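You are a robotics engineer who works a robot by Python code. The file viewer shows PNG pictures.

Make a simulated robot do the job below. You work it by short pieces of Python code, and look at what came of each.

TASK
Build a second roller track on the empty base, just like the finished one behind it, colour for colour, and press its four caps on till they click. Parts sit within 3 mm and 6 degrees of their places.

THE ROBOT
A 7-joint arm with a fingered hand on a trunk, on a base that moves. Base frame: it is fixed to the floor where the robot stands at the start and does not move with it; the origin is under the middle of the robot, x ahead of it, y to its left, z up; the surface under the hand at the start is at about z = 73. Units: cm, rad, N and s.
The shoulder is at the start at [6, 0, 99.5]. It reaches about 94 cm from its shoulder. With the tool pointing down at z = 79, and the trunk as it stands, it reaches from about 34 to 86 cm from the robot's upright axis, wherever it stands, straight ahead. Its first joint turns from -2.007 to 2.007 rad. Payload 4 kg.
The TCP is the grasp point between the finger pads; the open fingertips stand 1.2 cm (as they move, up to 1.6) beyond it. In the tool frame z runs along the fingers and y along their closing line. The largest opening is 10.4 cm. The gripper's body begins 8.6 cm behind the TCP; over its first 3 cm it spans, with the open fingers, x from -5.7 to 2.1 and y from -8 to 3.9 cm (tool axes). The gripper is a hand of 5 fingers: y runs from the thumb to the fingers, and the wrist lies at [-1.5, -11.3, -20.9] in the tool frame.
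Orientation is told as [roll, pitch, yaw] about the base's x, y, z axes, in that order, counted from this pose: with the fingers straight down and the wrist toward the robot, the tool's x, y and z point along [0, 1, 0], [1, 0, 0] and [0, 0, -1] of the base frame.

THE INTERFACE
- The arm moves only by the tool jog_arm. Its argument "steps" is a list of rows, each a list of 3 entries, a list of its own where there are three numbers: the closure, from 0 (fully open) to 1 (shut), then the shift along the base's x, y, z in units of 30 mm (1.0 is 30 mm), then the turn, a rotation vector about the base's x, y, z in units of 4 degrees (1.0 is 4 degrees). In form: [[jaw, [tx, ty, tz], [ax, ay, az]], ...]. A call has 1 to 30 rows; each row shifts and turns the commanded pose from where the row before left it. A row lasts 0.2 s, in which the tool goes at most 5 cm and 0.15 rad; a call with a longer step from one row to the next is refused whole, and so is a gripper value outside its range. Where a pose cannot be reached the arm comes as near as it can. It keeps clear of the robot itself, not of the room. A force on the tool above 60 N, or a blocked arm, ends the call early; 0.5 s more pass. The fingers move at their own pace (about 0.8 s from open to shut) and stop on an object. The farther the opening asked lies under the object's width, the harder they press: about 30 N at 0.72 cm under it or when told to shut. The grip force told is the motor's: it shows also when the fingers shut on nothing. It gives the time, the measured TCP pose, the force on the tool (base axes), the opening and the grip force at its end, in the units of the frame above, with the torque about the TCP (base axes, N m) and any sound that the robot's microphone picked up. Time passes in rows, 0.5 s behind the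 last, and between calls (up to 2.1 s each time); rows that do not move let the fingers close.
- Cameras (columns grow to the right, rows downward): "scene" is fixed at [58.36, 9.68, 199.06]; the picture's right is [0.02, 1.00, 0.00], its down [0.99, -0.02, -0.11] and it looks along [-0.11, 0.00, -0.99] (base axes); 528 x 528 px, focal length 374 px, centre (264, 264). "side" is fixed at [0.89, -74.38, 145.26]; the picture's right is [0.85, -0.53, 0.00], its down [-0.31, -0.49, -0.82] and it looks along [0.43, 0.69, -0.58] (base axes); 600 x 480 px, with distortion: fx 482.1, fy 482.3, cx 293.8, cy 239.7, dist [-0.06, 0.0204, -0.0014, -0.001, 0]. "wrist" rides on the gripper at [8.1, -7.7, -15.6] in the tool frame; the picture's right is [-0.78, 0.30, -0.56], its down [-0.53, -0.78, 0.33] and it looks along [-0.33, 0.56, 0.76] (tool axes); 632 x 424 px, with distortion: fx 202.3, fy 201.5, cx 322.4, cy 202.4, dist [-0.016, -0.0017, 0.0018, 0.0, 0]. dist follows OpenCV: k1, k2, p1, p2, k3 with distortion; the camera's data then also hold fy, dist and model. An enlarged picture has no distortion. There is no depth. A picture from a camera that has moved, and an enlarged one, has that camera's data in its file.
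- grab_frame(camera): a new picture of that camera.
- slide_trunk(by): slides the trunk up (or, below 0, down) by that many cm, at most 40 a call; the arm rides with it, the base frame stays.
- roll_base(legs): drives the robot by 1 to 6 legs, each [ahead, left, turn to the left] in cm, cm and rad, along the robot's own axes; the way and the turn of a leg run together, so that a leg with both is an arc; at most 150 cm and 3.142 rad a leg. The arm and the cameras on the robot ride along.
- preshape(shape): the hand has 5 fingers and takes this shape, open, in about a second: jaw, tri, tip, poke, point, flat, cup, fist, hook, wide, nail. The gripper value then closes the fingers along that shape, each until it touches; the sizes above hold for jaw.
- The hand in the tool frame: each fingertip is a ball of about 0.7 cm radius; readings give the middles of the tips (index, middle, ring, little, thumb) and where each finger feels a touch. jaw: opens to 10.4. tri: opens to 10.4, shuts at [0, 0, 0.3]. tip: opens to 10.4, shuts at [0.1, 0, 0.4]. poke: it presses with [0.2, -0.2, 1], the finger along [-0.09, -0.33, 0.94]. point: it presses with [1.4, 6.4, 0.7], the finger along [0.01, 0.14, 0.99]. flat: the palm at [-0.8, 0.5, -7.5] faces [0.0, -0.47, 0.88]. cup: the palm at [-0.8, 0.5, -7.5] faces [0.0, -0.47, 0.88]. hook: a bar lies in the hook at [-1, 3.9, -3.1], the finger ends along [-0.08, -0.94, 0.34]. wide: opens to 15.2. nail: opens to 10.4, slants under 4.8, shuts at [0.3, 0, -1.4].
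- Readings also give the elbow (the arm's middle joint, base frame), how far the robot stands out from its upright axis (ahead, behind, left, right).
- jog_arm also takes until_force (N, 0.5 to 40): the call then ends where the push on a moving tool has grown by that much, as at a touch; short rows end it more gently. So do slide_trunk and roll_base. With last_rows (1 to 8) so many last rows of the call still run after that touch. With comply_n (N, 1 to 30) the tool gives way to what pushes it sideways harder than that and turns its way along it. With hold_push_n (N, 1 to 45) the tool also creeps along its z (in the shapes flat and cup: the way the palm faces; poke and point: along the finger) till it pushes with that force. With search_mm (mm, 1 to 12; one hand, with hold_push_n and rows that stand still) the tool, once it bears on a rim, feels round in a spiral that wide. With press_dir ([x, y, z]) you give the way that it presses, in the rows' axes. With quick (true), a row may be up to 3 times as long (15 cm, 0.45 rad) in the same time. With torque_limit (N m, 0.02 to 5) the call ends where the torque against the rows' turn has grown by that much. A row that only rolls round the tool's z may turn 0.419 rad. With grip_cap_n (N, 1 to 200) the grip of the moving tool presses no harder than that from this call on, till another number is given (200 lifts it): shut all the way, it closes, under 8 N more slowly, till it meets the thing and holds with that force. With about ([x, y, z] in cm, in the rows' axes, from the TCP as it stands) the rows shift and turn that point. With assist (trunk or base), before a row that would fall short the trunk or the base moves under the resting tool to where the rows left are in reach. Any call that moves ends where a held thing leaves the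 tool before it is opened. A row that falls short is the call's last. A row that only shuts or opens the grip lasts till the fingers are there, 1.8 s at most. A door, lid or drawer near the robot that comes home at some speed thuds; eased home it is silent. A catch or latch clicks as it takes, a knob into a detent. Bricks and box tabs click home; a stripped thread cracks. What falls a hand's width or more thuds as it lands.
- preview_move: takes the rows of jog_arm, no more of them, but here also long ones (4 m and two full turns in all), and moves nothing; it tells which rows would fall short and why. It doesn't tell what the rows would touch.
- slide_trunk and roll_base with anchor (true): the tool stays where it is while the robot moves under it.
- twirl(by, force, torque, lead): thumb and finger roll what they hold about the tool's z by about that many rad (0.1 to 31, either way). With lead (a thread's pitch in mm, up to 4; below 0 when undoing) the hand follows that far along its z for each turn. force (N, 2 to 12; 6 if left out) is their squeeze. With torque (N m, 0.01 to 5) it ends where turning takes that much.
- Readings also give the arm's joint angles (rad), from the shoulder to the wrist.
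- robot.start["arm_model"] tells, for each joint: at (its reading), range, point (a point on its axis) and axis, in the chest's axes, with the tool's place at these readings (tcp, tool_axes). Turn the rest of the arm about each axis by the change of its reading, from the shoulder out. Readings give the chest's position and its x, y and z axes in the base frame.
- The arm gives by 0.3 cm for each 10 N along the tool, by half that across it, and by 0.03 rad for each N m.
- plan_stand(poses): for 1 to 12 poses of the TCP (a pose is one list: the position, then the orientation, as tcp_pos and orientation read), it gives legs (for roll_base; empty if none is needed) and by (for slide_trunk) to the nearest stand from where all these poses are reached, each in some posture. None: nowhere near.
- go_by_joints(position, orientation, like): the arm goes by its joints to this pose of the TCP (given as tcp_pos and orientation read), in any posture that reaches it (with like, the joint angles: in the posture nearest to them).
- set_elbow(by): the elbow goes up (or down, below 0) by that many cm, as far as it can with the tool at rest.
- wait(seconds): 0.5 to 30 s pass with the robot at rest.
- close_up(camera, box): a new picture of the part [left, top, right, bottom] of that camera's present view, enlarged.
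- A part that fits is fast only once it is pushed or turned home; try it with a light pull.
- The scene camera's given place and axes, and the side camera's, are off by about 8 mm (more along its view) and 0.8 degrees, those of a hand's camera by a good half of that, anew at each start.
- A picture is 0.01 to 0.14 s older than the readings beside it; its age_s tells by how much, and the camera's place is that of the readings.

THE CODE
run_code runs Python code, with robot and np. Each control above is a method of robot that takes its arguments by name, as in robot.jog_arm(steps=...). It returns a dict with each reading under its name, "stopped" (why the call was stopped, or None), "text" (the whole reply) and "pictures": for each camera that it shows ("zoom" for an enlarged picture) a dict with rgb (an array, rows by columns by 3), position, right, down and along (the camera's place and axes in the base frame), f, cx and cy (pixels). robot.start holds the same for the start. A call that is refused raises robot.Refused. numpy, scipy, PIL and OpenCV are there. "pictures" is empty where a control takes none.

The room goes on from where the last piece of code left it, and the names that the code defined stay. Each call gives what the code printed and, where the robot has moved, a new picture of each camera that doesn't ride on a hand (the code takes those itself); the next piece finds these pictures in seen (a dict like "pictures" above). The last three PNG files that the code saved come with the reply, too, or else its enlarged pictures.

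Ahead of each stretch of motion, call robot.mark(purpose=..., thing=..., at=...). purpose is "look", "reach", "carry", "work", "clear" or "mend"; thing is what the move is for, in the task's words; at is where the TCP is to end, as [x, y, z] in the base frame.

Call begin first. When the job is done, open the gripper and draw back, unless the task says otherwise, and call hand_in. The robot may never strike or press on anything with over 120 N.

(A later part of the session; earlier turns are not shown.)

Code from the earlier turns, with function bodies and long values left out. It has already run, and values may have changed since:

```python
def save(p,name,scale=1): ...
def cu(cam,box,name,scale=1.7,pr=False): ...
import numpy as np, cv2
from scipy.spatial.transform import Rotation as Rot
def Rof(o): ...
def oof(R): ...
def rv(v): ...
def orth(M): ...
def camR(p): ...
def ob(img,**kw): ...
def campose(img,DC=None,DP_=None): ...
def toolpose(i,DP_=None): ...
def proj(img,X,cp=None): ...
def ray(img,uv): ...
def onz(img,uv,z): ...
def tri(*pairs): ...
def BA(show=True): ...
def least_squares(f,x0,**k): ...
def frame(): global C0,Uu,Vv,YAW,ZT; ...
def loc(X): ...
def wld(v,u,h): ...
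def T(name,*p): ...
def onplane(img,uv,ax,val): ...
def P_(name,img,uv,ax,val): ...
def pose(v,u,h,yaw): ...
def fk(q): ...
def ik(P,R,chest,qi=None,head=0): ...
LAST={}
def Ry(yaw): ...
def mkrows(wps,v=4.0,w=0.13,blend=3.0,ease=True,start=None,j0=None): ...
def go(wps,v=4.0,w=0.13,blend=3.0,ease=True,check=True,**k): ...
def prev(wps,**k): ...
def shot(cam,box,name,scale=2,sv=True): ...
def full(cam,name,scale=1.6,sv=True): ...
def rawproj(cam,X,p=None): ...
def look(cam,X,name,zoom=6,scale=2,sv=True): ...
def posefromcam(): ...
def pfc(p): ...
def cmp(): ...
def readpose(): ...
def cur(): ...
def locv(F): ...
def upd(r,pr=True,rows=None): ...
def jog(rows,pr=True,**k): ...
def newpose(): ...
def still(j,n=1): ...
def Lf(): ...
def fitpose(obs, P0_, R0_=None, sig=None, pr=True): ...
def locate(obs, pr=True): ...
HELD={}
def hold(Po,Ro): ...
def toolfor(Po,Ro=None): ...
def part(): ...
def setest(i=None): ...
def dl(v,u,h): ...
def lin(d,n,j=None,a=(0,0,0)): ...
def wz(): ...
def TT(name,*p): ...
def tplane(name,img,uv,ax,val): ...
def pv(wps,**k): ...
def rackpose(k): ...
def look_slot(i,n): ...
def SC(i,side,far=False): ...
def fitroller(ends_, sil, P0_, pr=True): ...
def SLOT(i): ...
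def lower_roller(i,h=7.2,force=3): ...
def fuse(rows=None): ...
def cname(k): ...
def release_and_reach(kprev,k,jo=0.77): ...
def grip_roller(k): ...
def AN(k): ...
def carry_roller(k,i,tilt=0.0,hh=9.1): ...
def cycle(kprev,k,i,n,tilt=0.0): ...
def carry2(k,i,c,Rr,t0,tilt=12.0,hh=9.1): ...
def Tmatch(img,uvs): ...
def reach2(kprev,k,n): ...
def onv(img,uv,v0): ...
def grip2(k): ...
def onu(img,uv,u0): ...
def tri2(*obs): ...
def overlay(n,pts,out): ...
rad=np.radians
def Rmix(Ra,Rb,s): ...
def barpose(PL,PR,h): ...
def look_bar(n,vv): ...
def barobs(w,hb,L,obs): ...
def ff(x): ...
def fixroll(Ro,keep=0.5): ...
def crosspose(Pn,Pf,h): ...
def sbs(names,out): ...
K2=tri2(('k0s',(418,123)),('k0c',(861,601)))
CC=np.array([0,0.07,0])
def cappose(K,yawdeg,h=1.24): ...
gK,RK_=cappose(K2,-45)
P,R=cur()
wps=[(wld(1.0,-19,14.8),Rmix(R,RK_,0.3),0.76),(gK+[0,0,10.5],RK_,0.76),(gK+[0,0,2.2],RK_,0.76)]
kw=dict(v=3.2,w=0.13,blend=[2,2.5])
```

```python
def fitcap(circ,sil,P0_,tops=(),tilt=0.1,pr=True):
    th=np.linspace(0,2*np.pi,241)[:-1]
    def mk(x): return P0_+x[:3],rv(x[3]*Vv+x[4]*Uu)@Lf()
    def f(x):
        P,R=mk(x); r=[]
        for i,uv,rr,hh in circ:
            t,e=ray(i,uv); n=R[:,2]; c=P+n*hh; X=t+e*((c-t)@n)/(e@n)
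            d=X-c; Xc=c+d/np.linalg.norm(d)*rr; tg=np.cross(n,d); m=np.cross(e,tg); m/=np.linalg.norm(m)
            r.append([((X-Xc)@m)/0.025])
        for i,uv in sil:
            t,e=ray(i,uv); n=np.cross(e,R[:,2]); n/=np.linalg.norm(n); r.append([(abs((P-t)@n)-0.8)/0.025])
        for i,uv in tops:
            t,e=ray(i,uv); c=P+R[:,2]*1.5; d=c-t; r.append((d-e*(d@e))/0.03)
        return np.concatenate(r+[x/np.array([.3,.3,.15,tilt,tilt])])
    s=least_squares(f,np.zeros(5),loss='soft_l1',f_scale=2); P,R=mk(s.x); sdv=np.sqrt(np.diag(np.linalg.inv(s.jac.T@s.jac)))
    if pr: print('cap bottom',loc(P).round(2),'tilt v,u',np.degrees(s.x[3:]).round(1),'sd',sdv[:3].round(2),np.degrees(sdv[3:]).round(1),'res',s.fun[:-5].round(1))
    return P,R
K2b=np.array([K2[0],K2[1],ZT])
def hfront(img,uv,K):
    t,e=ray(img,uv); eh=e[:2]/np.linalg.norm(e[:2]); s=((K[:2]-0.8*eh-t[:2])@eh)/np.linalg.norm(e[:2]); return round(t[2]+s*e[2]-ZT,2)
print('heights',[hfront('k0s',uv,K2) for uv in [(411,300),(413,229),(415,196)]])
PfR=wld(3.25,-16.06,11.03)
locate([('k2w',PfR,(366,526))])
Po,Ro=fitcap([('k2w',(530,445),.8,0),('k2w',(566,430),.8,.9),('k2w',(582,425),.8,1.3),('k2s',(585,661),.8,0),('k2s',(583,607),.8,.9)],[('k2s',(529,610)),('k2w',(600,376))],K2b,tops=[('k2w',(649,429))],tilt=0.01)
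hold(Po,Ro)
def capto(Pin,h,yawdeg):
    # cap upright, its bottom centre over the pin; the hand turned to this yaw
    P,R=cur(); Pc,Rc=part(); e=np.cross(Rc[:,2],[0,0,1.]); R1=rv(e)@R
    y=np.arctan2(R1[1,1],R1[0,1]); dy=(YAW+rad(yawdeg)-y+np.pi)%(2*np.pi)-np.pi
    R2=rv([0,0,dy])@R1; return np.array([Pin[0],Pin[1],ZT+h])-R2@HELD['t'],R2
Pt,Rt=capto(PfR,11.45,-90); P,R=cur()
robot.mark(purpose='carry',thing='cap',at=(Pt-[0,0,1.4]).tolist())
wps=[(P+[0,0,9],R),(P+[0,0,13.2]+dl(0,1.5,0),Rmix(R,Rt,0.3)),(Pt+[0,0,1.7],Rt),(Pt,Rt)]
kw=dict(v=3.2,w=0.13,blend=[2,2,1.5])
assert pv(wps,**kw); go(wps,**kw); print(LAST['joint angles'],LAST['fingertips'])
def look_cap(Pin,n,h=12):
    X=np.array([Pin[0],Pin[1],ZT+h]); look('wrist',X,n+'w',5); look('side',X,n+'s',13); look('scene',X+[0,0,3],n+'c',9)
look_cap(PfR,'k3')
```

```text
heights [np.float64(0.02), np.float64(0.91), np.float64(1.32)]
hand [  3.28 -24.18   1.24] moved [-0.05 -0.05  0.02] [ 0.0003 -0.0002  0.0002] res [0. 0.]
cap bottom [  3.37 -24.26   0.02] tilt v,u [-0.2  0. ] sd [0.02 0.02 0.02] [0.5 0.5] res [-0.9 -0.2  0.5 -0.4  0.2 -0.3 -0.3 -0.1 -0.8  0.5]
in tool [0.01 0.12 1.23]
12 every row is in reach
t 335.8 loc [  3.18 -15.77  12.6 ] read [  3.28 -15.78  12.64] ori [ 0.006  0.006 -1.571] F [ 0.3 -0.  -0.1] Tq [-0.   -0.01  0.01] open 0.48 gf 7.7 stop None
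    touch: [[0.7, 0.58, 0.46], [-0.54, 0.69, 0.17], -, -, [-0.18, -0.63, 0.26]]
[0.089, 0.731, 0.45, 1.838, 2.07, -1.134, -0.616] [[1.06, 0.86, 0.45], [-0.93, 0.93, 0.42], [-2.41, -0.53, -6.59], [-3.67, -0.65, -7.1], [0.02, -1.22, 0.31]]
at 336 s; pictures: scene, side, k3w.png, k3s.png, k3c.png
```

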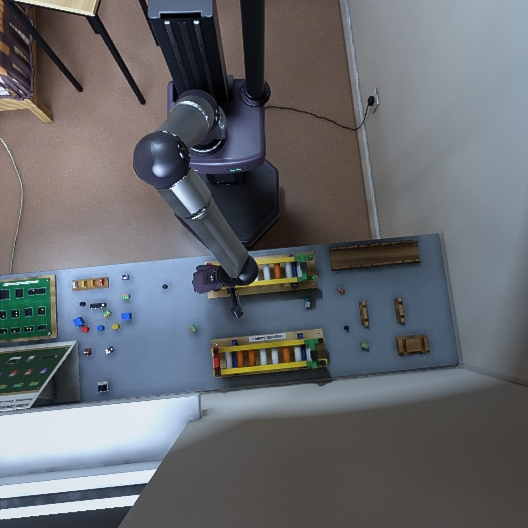

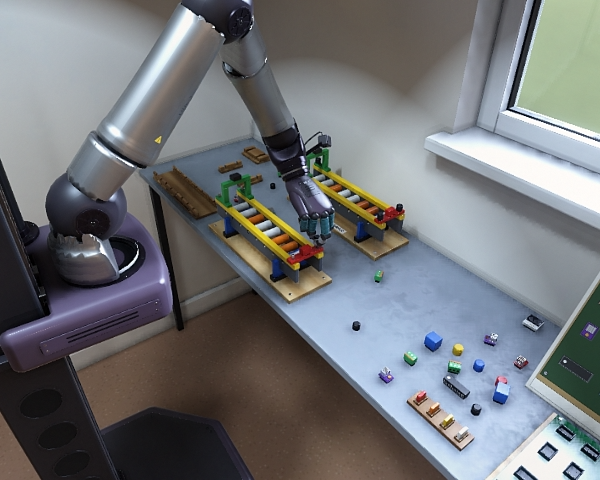

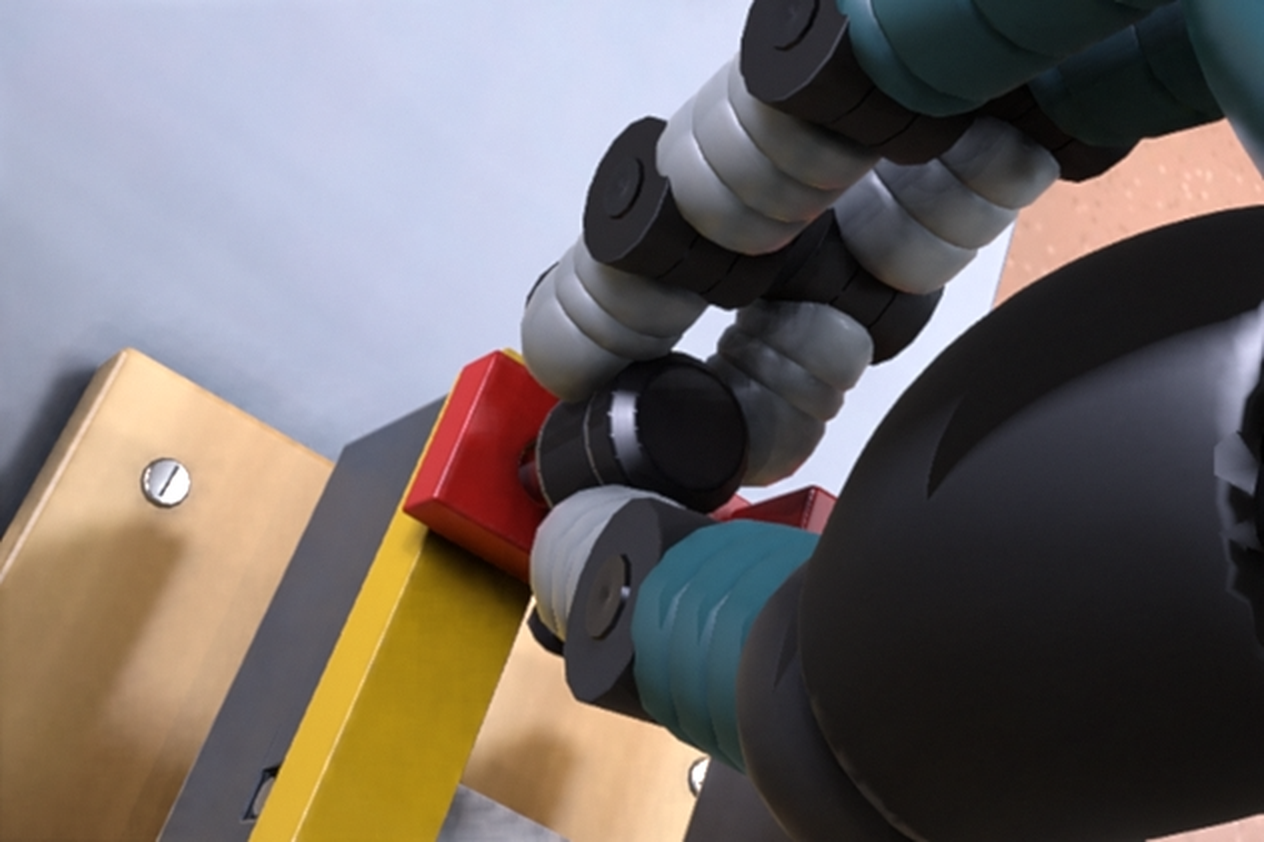

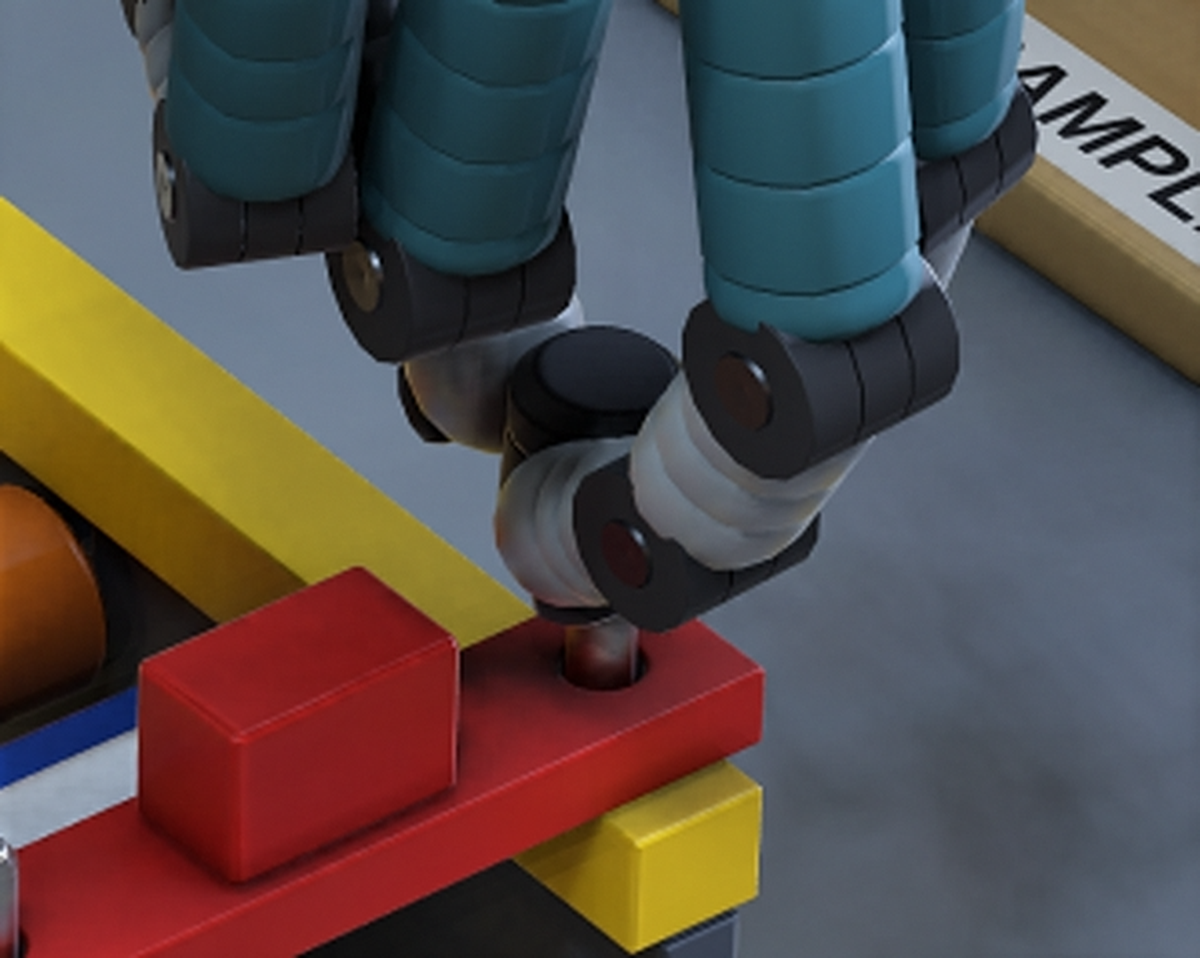

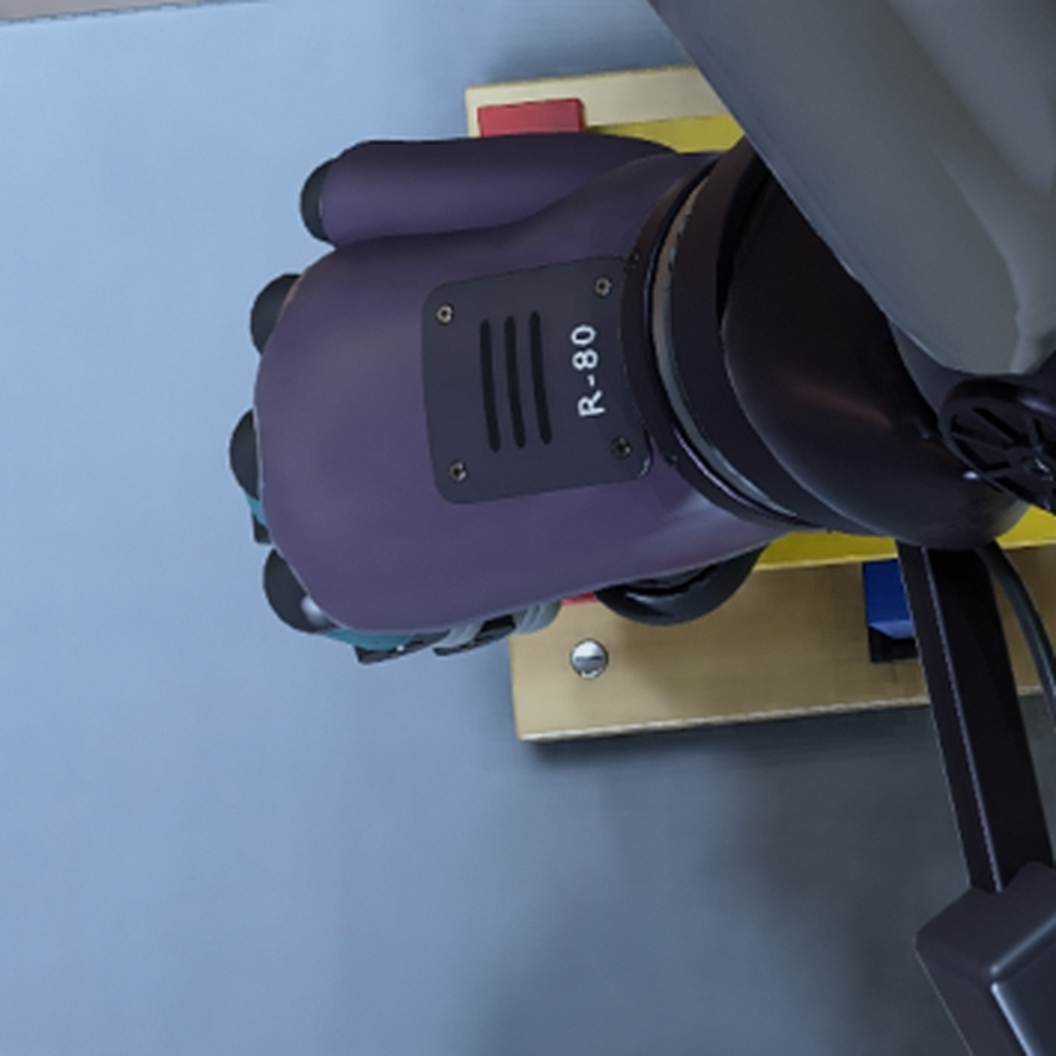

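```python
locate(Tmatch('k3c',[(445,314),(603,286),(458,470),(621,447)])+[('k3w','b_fr',(166,483))])
Po,Ro=fitcap([('k3w',(536,460),.8,0),('k3w',(543,492),.8,0),('k3w',(545,420),.8,0),('k3w',(585,435),.8,.91),('k3w',(597,478),.8,.91),('k3w',(610,430),.8,1.31),('k3w',(625,476),.8,1.31),('k3w',(637,430),.56,1.5),('k3s',(608,326),.56,1.5),('k3s',(608,411),.56,1.5),('k3s',(539,366),.56,1.5),('k3s',(509,390),.8,1.31)],[('k3s',(501,460))],part()[0],tops=[('k3w',(691,429)),('k3s',(608,369))])
hold(Po,Ro); print(loc(PfR).round(2), onu('k3s',(602,668),-16.06))
```

```text
hand [  3.21 -15.76  12.6 ] moved [ 0.03  0.   -0.  ] [-0.0001  0.0004 -0.    ] res [ 0. -1. -0. -1. -1.  1.  0.  0.  0.  0.]
cap bottom [  3.24 -15.84  11.5 ] tilt v,u [3.5 0.9] sd [0.02 0.03 0.01] [1.3 1. ] res [-0.1 -0.1 -0.3 -0.3 -0.2 -1.  -0.1  1.6  0.9  0.6 -0.2  0.1 -0.2  0.5 -0.9  0.3 -0.7  0.5  0.1]
in tool [0.02 0.09 1.1 ]
[  3.25 -16.06  11.03] [  3.25 -16.06   9.95]
at 336 s; pictures: none, as the robot has not moved
```

```python
def damp(Ro,k): 
    e=Rot.from_matrix(Ro@Lf().T).as_rotvec(); return rv(k*e)@Lf()
hold(Po,damp(Ro,0.8))
Pt,Rt=capto(PfR,11.2,-90); print(locv(Pt-cur()[0]).round(2))
rows=mkrows([(Pt,Rt)],v=0.2,w=0.02,ease=False)+mkrows([(Pt-[0,0,1.25],Rt)],v=0.16,ease=False,start=(Pt,Rt))
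jog(rows,until_force=4); print(len(rows),loc(part()[0]).round(2),LAST['fingertips'])
look_cap(PfR,'k4',11.3)
```

```text
in tool [0.02 0.09 1.1 ]
[-0.   -0.16 -0.3 ]
    (off the commanded pose by [ 0.08 -0.05  0.33] [ 0.005  0.004 -0.002] )
t 338.4 loc [  3.29 -15.97  11.38] read [  3.36 -16.13  11.46] ori [ 0.014 -0.038 -1.572] F [ 0.5 -0.3  4.2] Tq [ 0.02 -0.02 -0.01] open 0.37 gf 8.6 stop None
    touch: [[0.63, 0.61, 0.44], [-0.65, 0.76, 0.31], -, -, [-0.08, -0.64, 0.22]]
11 [  3.33 -16.1   10.28] [[0.92, 0.9, 0.41], [-0.93, 0.93, 0.42], [-2.41, -0.53, -6.59], [-3.67, -0.65, -7.1], [-0.17, -1.14, 0.31]]
at 338 s; pictures: scene, side, k4w.png, k4s.png, k4c.png
```

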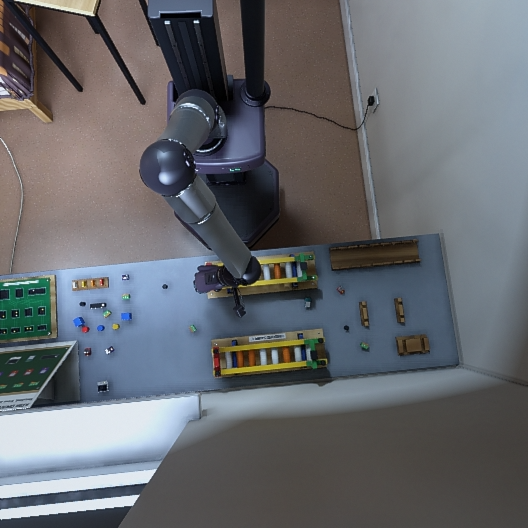

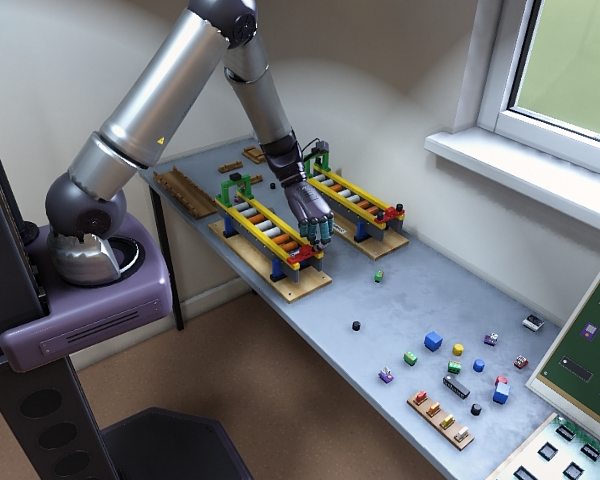

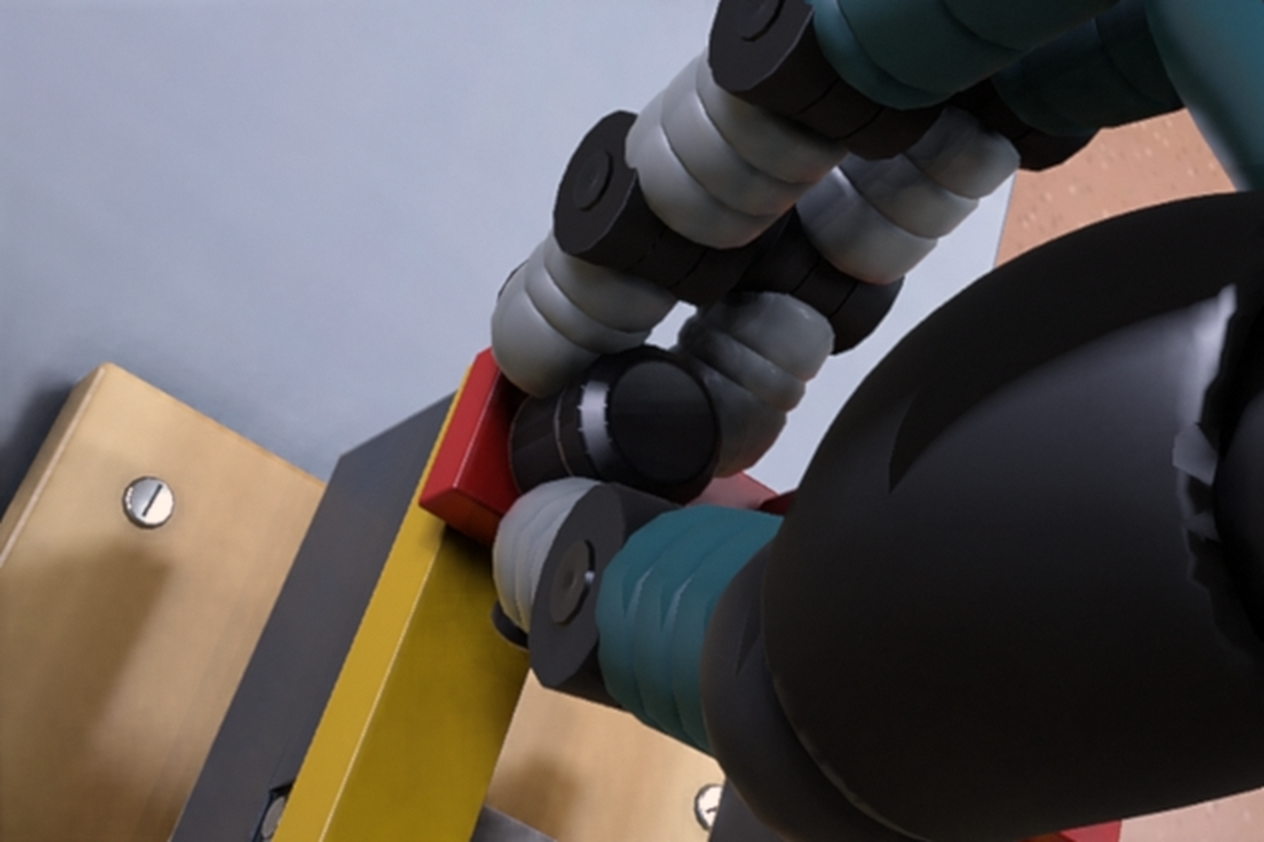

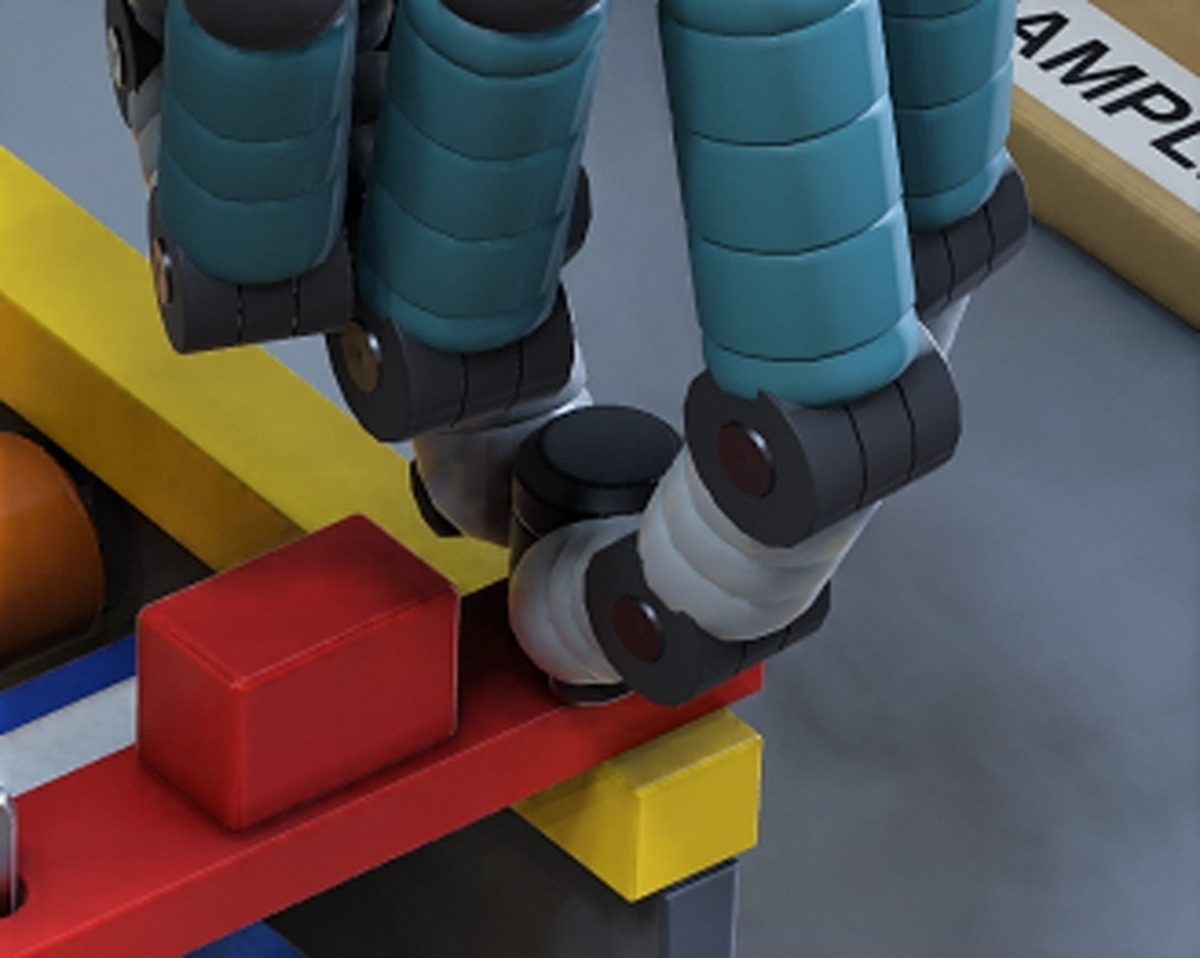

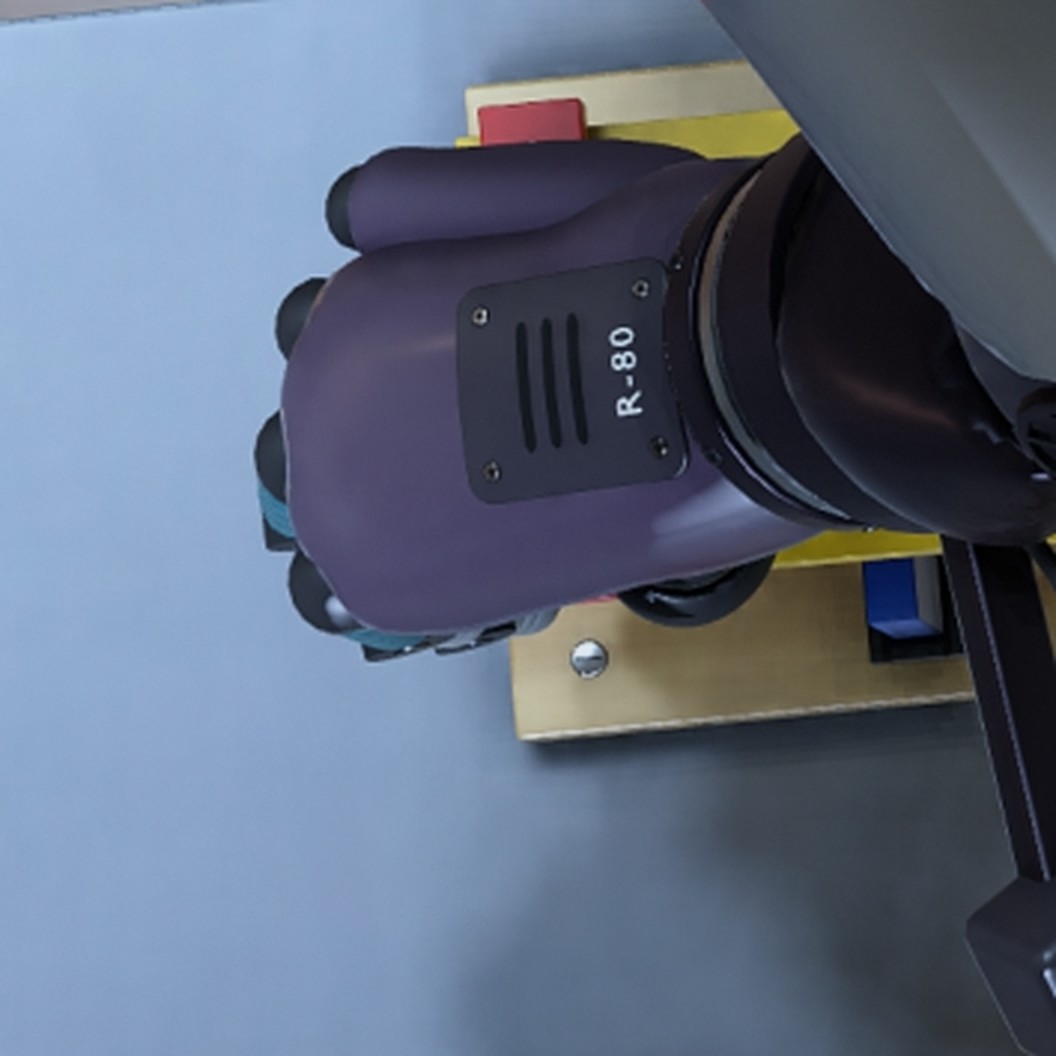

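```python
locate(Tmatch('k4c',[(480,316),(641,288),(491,471),(659,447)])+[('k4w','b_fr',(148,502))])
Po,Ro=fitcap([('k4w',(509,450),.8,0),('k4w',(556,430),.8,.91),('k4w',(580,422),.8,1.31),('k4w',(608,420),.56,1.5),('k4s',(611,405),.56,1.5),('k4s',(611,488),.56,1.5),('k4s',(541,444),.56,1.5),('k4s',(513,470),.8,1.31)],[('k4s',(510,530))],part()[0],tops=[('k4w',(661,421)),('k4s',(611,446))])
hold(Po,Ro)
look('side',wld(0,14.5,12),'k4l',8); look('side',wld(26.5,-16,11),'sm_s',12); look('scene',wld(26.5,-16,11),'sm_c',12)
```

```text
hand [  3.27 -15.93  11.35] moved [-0.02  0.05 -0.03] [ 0.0003 -0.0005  0.0001] res [-0. -0.  0. -0.  1.  1. -0.  1. -1.  0.]
cap bottom [  3.2  -16.08  10.27] tilt v,u [0.6 0.5] sd [0.03 0.04 0.02] [1.8 1.3] res [-0.8 -0.2 -0.7  1.3  0.9  0.9  0.3  0.2 -0.4  0.  -0.6  0.4 -0.7  0.4 -0.1]
in tool [-0.08  0.11  1.08]
at 338 s; pictures: k4l.png, sm_s.png, sm_c.png
```

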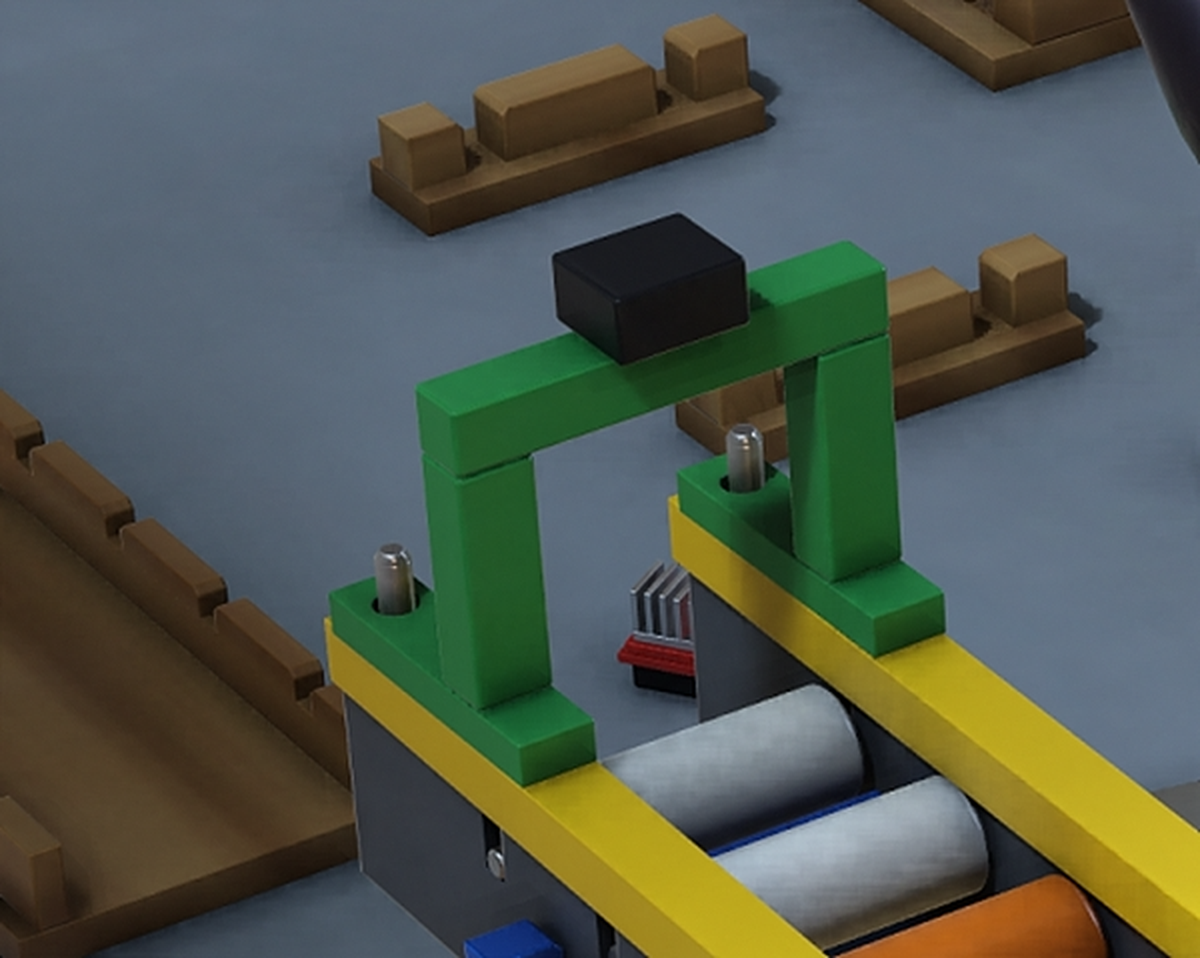

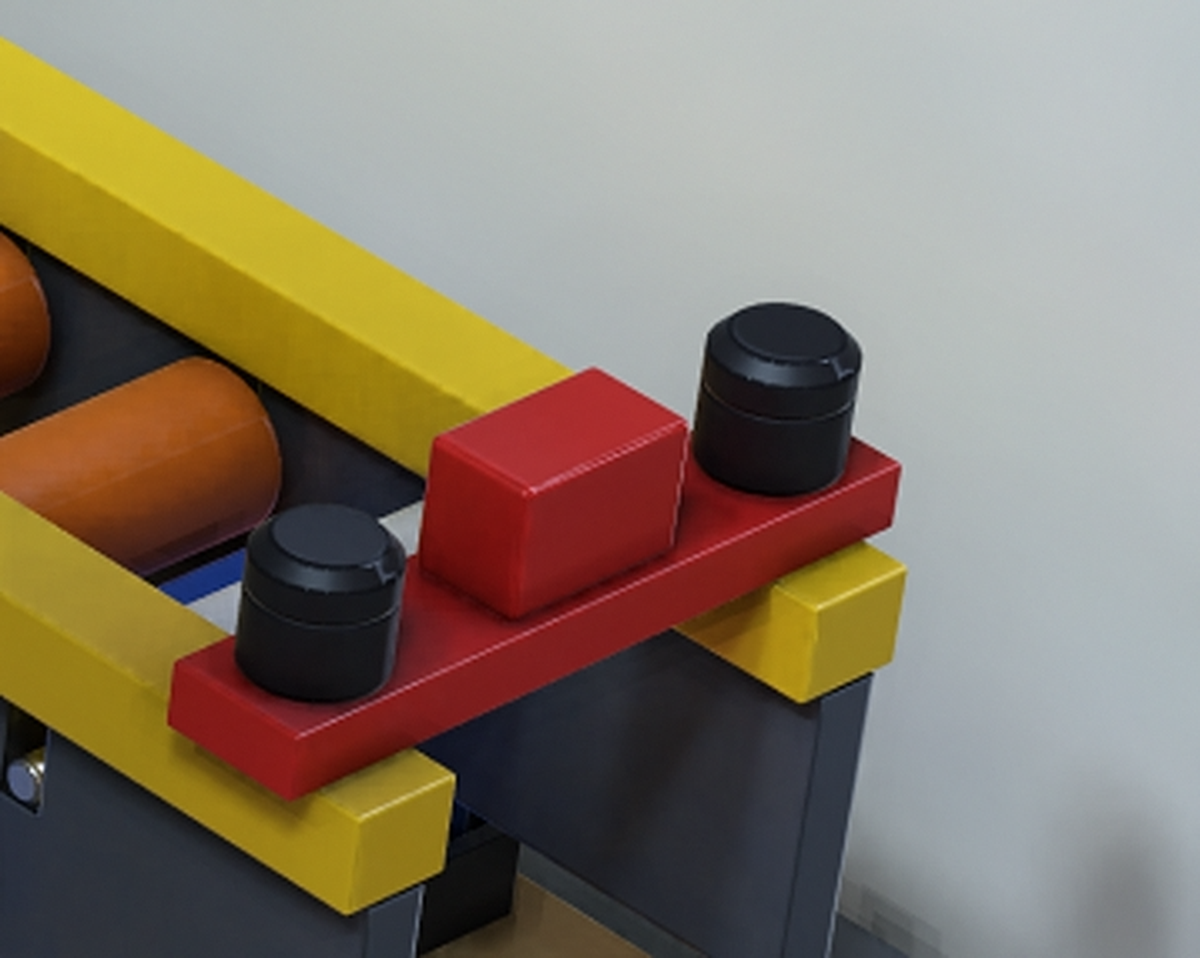

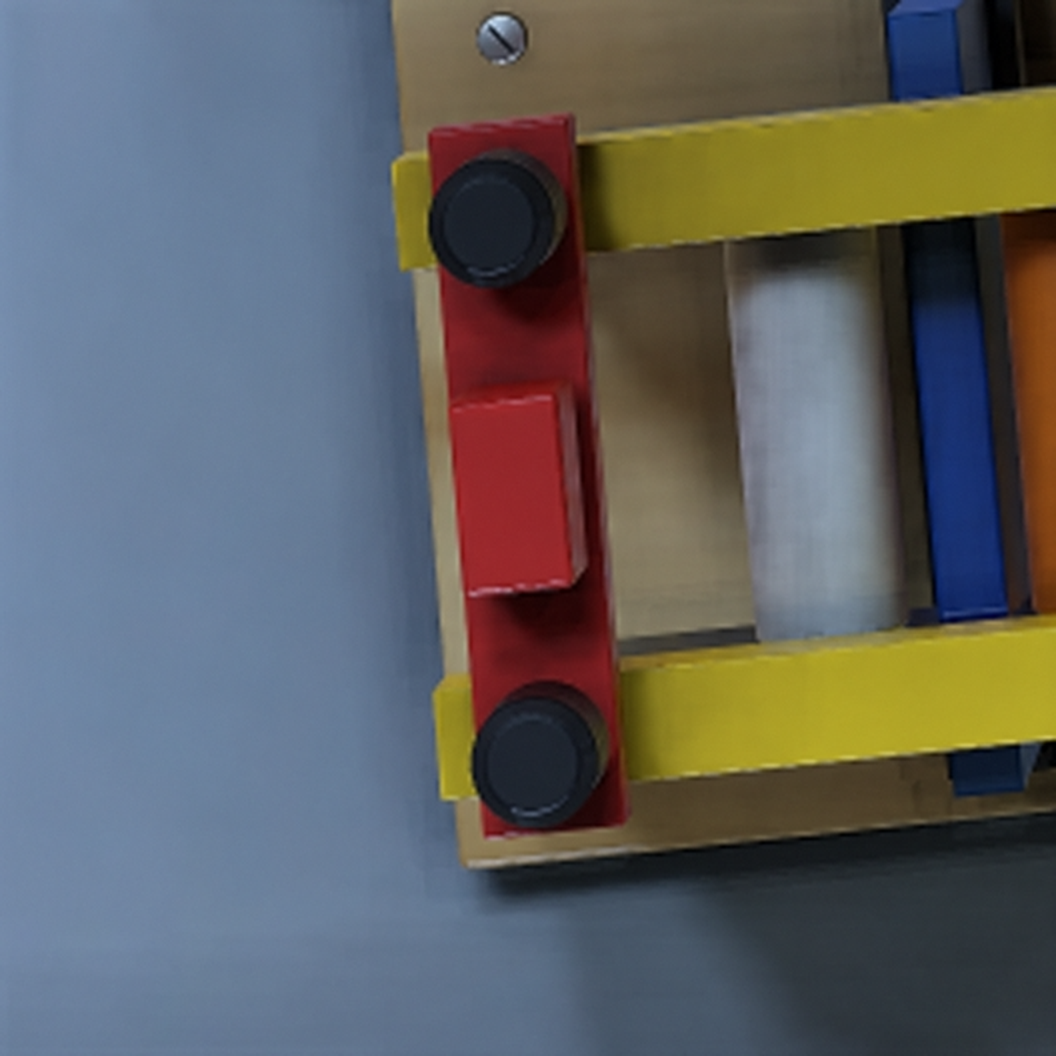

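```python
tri2(('sm_c',(491,223)),('sm_s',(327,534))); tri2(('sm_c',(531,765)),('sm_s',(786,332))); tri2(('sm_c',(429,135)),('sm_s',(297,738)))
robot.mark(purpose='work',thing='cap',at=(cur()[0]-[0,0,0.3]).tolist())
jog(lin([0,0,-0.5],6,1.0),until_force=14,grip_cap_n=14); print(LAST['text'])
look('wrist',wld(3.25,-16,11.2),'k5w',5); look('side',wld(3.25,-16,11.2),'k5s',13); look('side',wld(0,14.5,12),'k5l',8)
```

```text
[ 22.69 -15.98  11.64] res [[-0.0, 0.0], [-0.0, 0.0]]
[ 29.3  -16.01  11.65] res [[1.0, -1.0], [2.0, -0.0]]
[ 21.66 -16.87  10.07] res [[1.0, -1.0], [2.0, -0.0]]
t 339.9 loc [  3.26 -15.98  10.89] read [  3.27 -16.21  11.11] ori [ 0.016 -0.04  -1.571] F [ 1.  -0.5  9.4] Tq [-0.02 -0.03  0.03] open 0.58 gf 14.4 stop None
    touch: [[0.6, 0.7, 0.57], [-0.63, 0.69, 0.47], -, -, [-0.12, -0.52, 0.19]]
clock: 339.9
tcp_pos: [50.74, -5.77, 84.03]
orientation: [0.018, -0.045, -1.494]
force: [1.0, -0.4, 9.4]
ft_torque: [-0.02, -0.03, 0.03]
opening: 0.58
finger_force: 14.4
shape: tri
fingertips: [[0.8, 0.79, 0.38], [-0.79, 0.99, 0.31], [-2.41, -0.53, -6.59], [-3.67, -0.65, -7.1], [-0.16, -1.15, 0.33]]
touch: [[0.6, 0.7, 0.57], [-0.63, 0.69, 0.47], -, -, [-0.12, -0.52, 0.19]]
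joint angles: [0.047, 0.78, 0.417, 1.834, 2.014, -1.141, -0.545]
elbow: [31.54, -6.92, 132.8]
joints allow a turn about the tool's z of: [4.538, -5.411]
trunk travel left (down, up): [-65.8, 33.2]
robot x, y, heading: [1.31, -5.78, 0.01]
stands out: [52.6, 27.6, 27.6, 27.6]
chest position: [1.24, -5.69, 107.84]
chest axes: [[1.0, 0.0062, -0.0011], [-0.0062, 1.0, -0.0007], [0.0011, 0.0007, 1.0]]
at 340 s; pictures: scene, side, k5w.png, k5s.png, k5l.png
```

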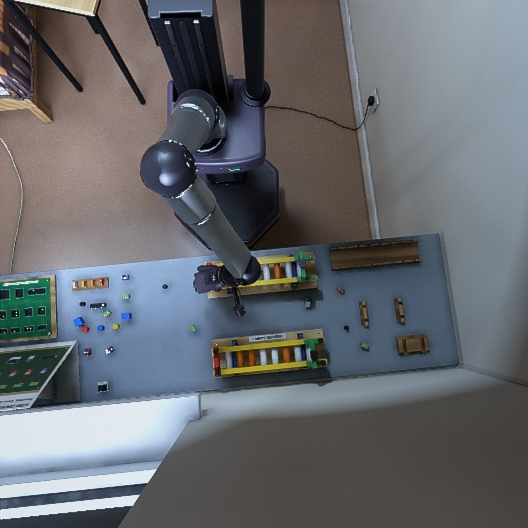

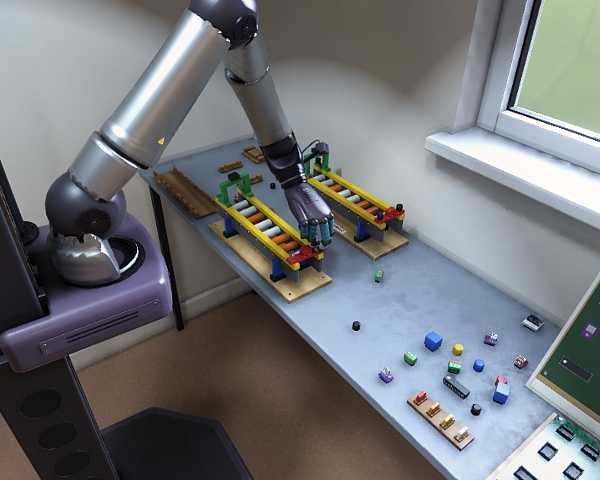

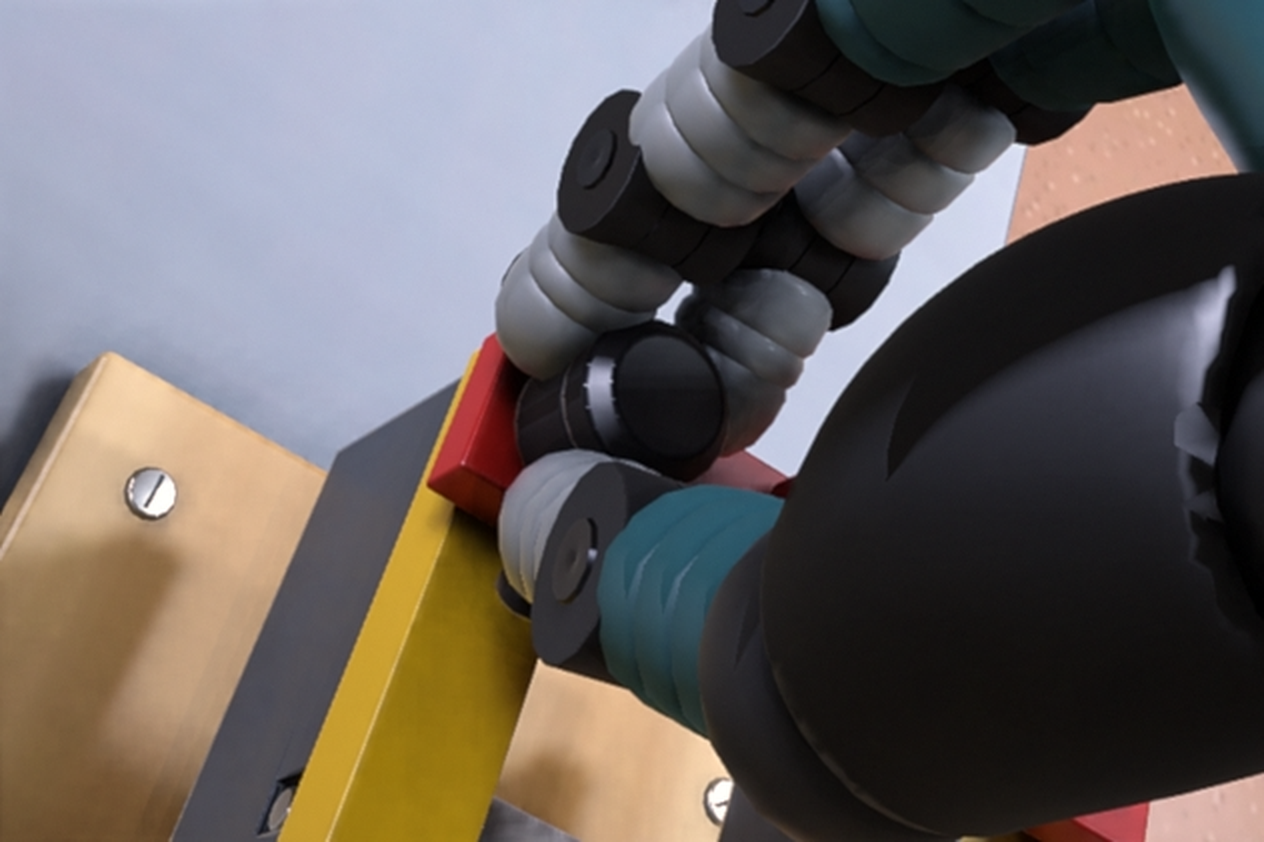

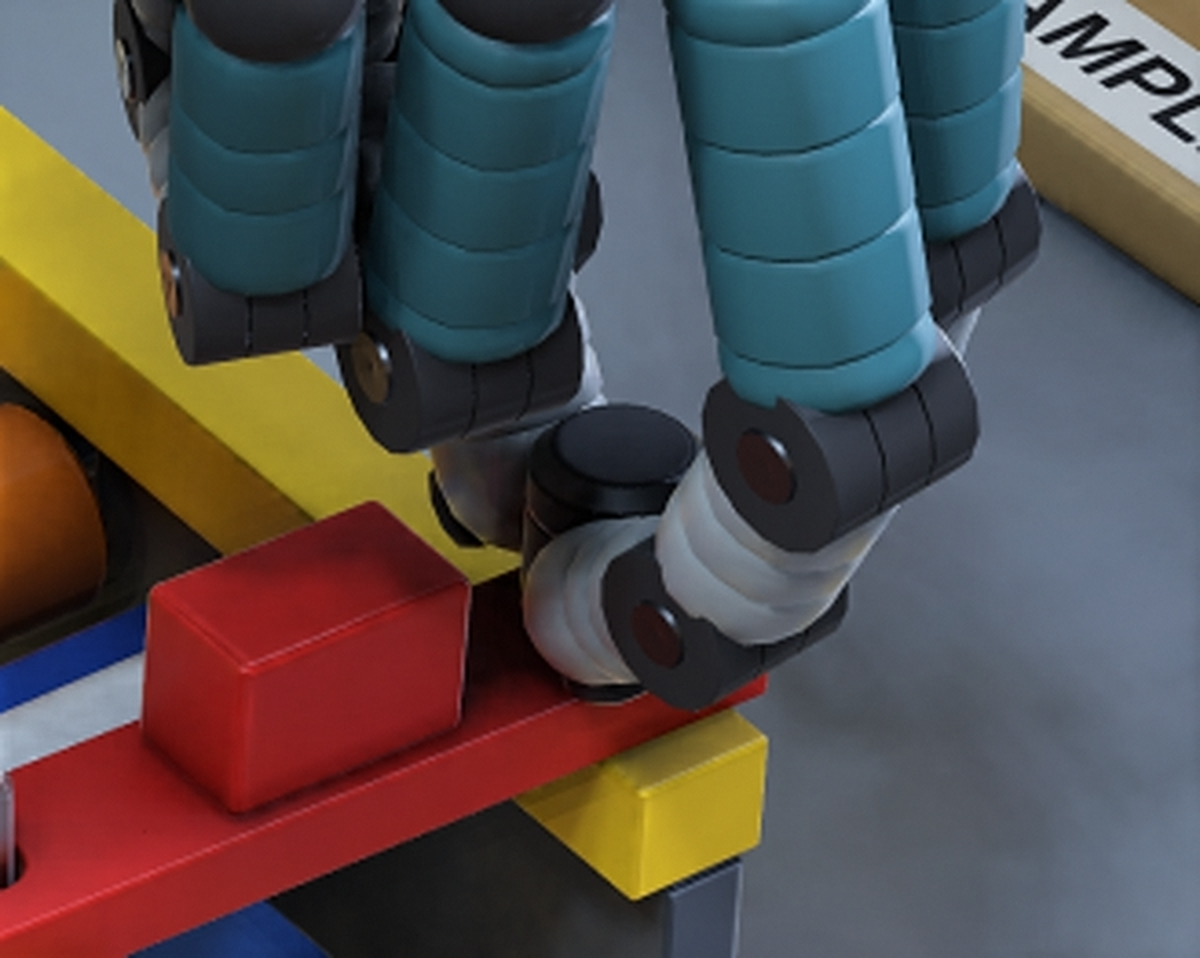

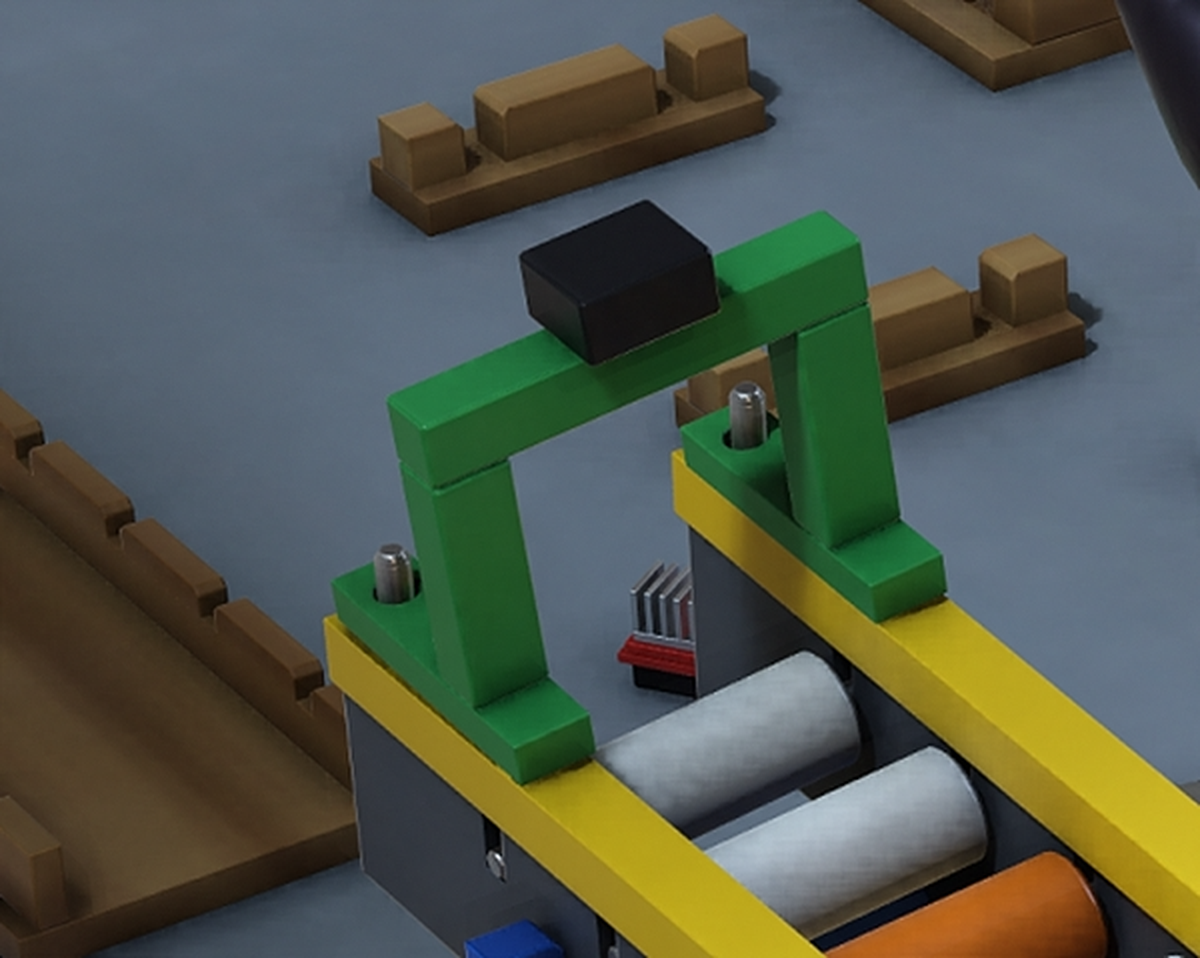

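```python
print(LAST['text'])
a=look('side',wld(0,0,8),'s_all',2.2)
b=look('side',wld(0,14.5,12),'s_left',8)
c=look('side',wld(0,-16,10),'s_right',8)
```

```text
clock: 339.9
tcp_pos: [50.74, -5.77, 84.03]
orientation: [0.018, -0.045, -1.494]
force: [1.0, -0.4, 9.4]
ft_torque: [-0.02, -0.03, 0.03]
opening: 0.58
finger_force: 14.4
shape: tri
fingertips: [[0.8, 0.79, 0.38], [-0.79, 0.99, 0.31], [-2.41, -0.53, -6.59], [-3.67, -0.65, -7.1], [-0.16, -1.15, 0.33]]
touch: [[0.6, 0.7, 0.57], [-0.63, 0.69, 0.47], -, -, [-0.12, -0.52, 0.19]]
joint angles: [0.047, 0.78, 0.417, 1.834, 2.014, -1.141, -0.545]
elbow: [31.54, -6.92, 132.8]
joints allow a turn about the tool's z of: [4.538, -5.411]
trunk travel left (down, up): [-65.8, 33.2]
robot x, y, heading: [1.31, -5.78, 0.01]
stands out: [52.6, 27.6, 27.6, 27.6]
chest position: [1.24, -5.69, 107.84]
chest axes: [[1.0, 0.0062, -0.0011], [-0.0062, 1.0, -0.0007], [0.0011, 0.0007, 1.0]]
at 340 s; pictures: s_all.png, s_left.png, s_right.png
```

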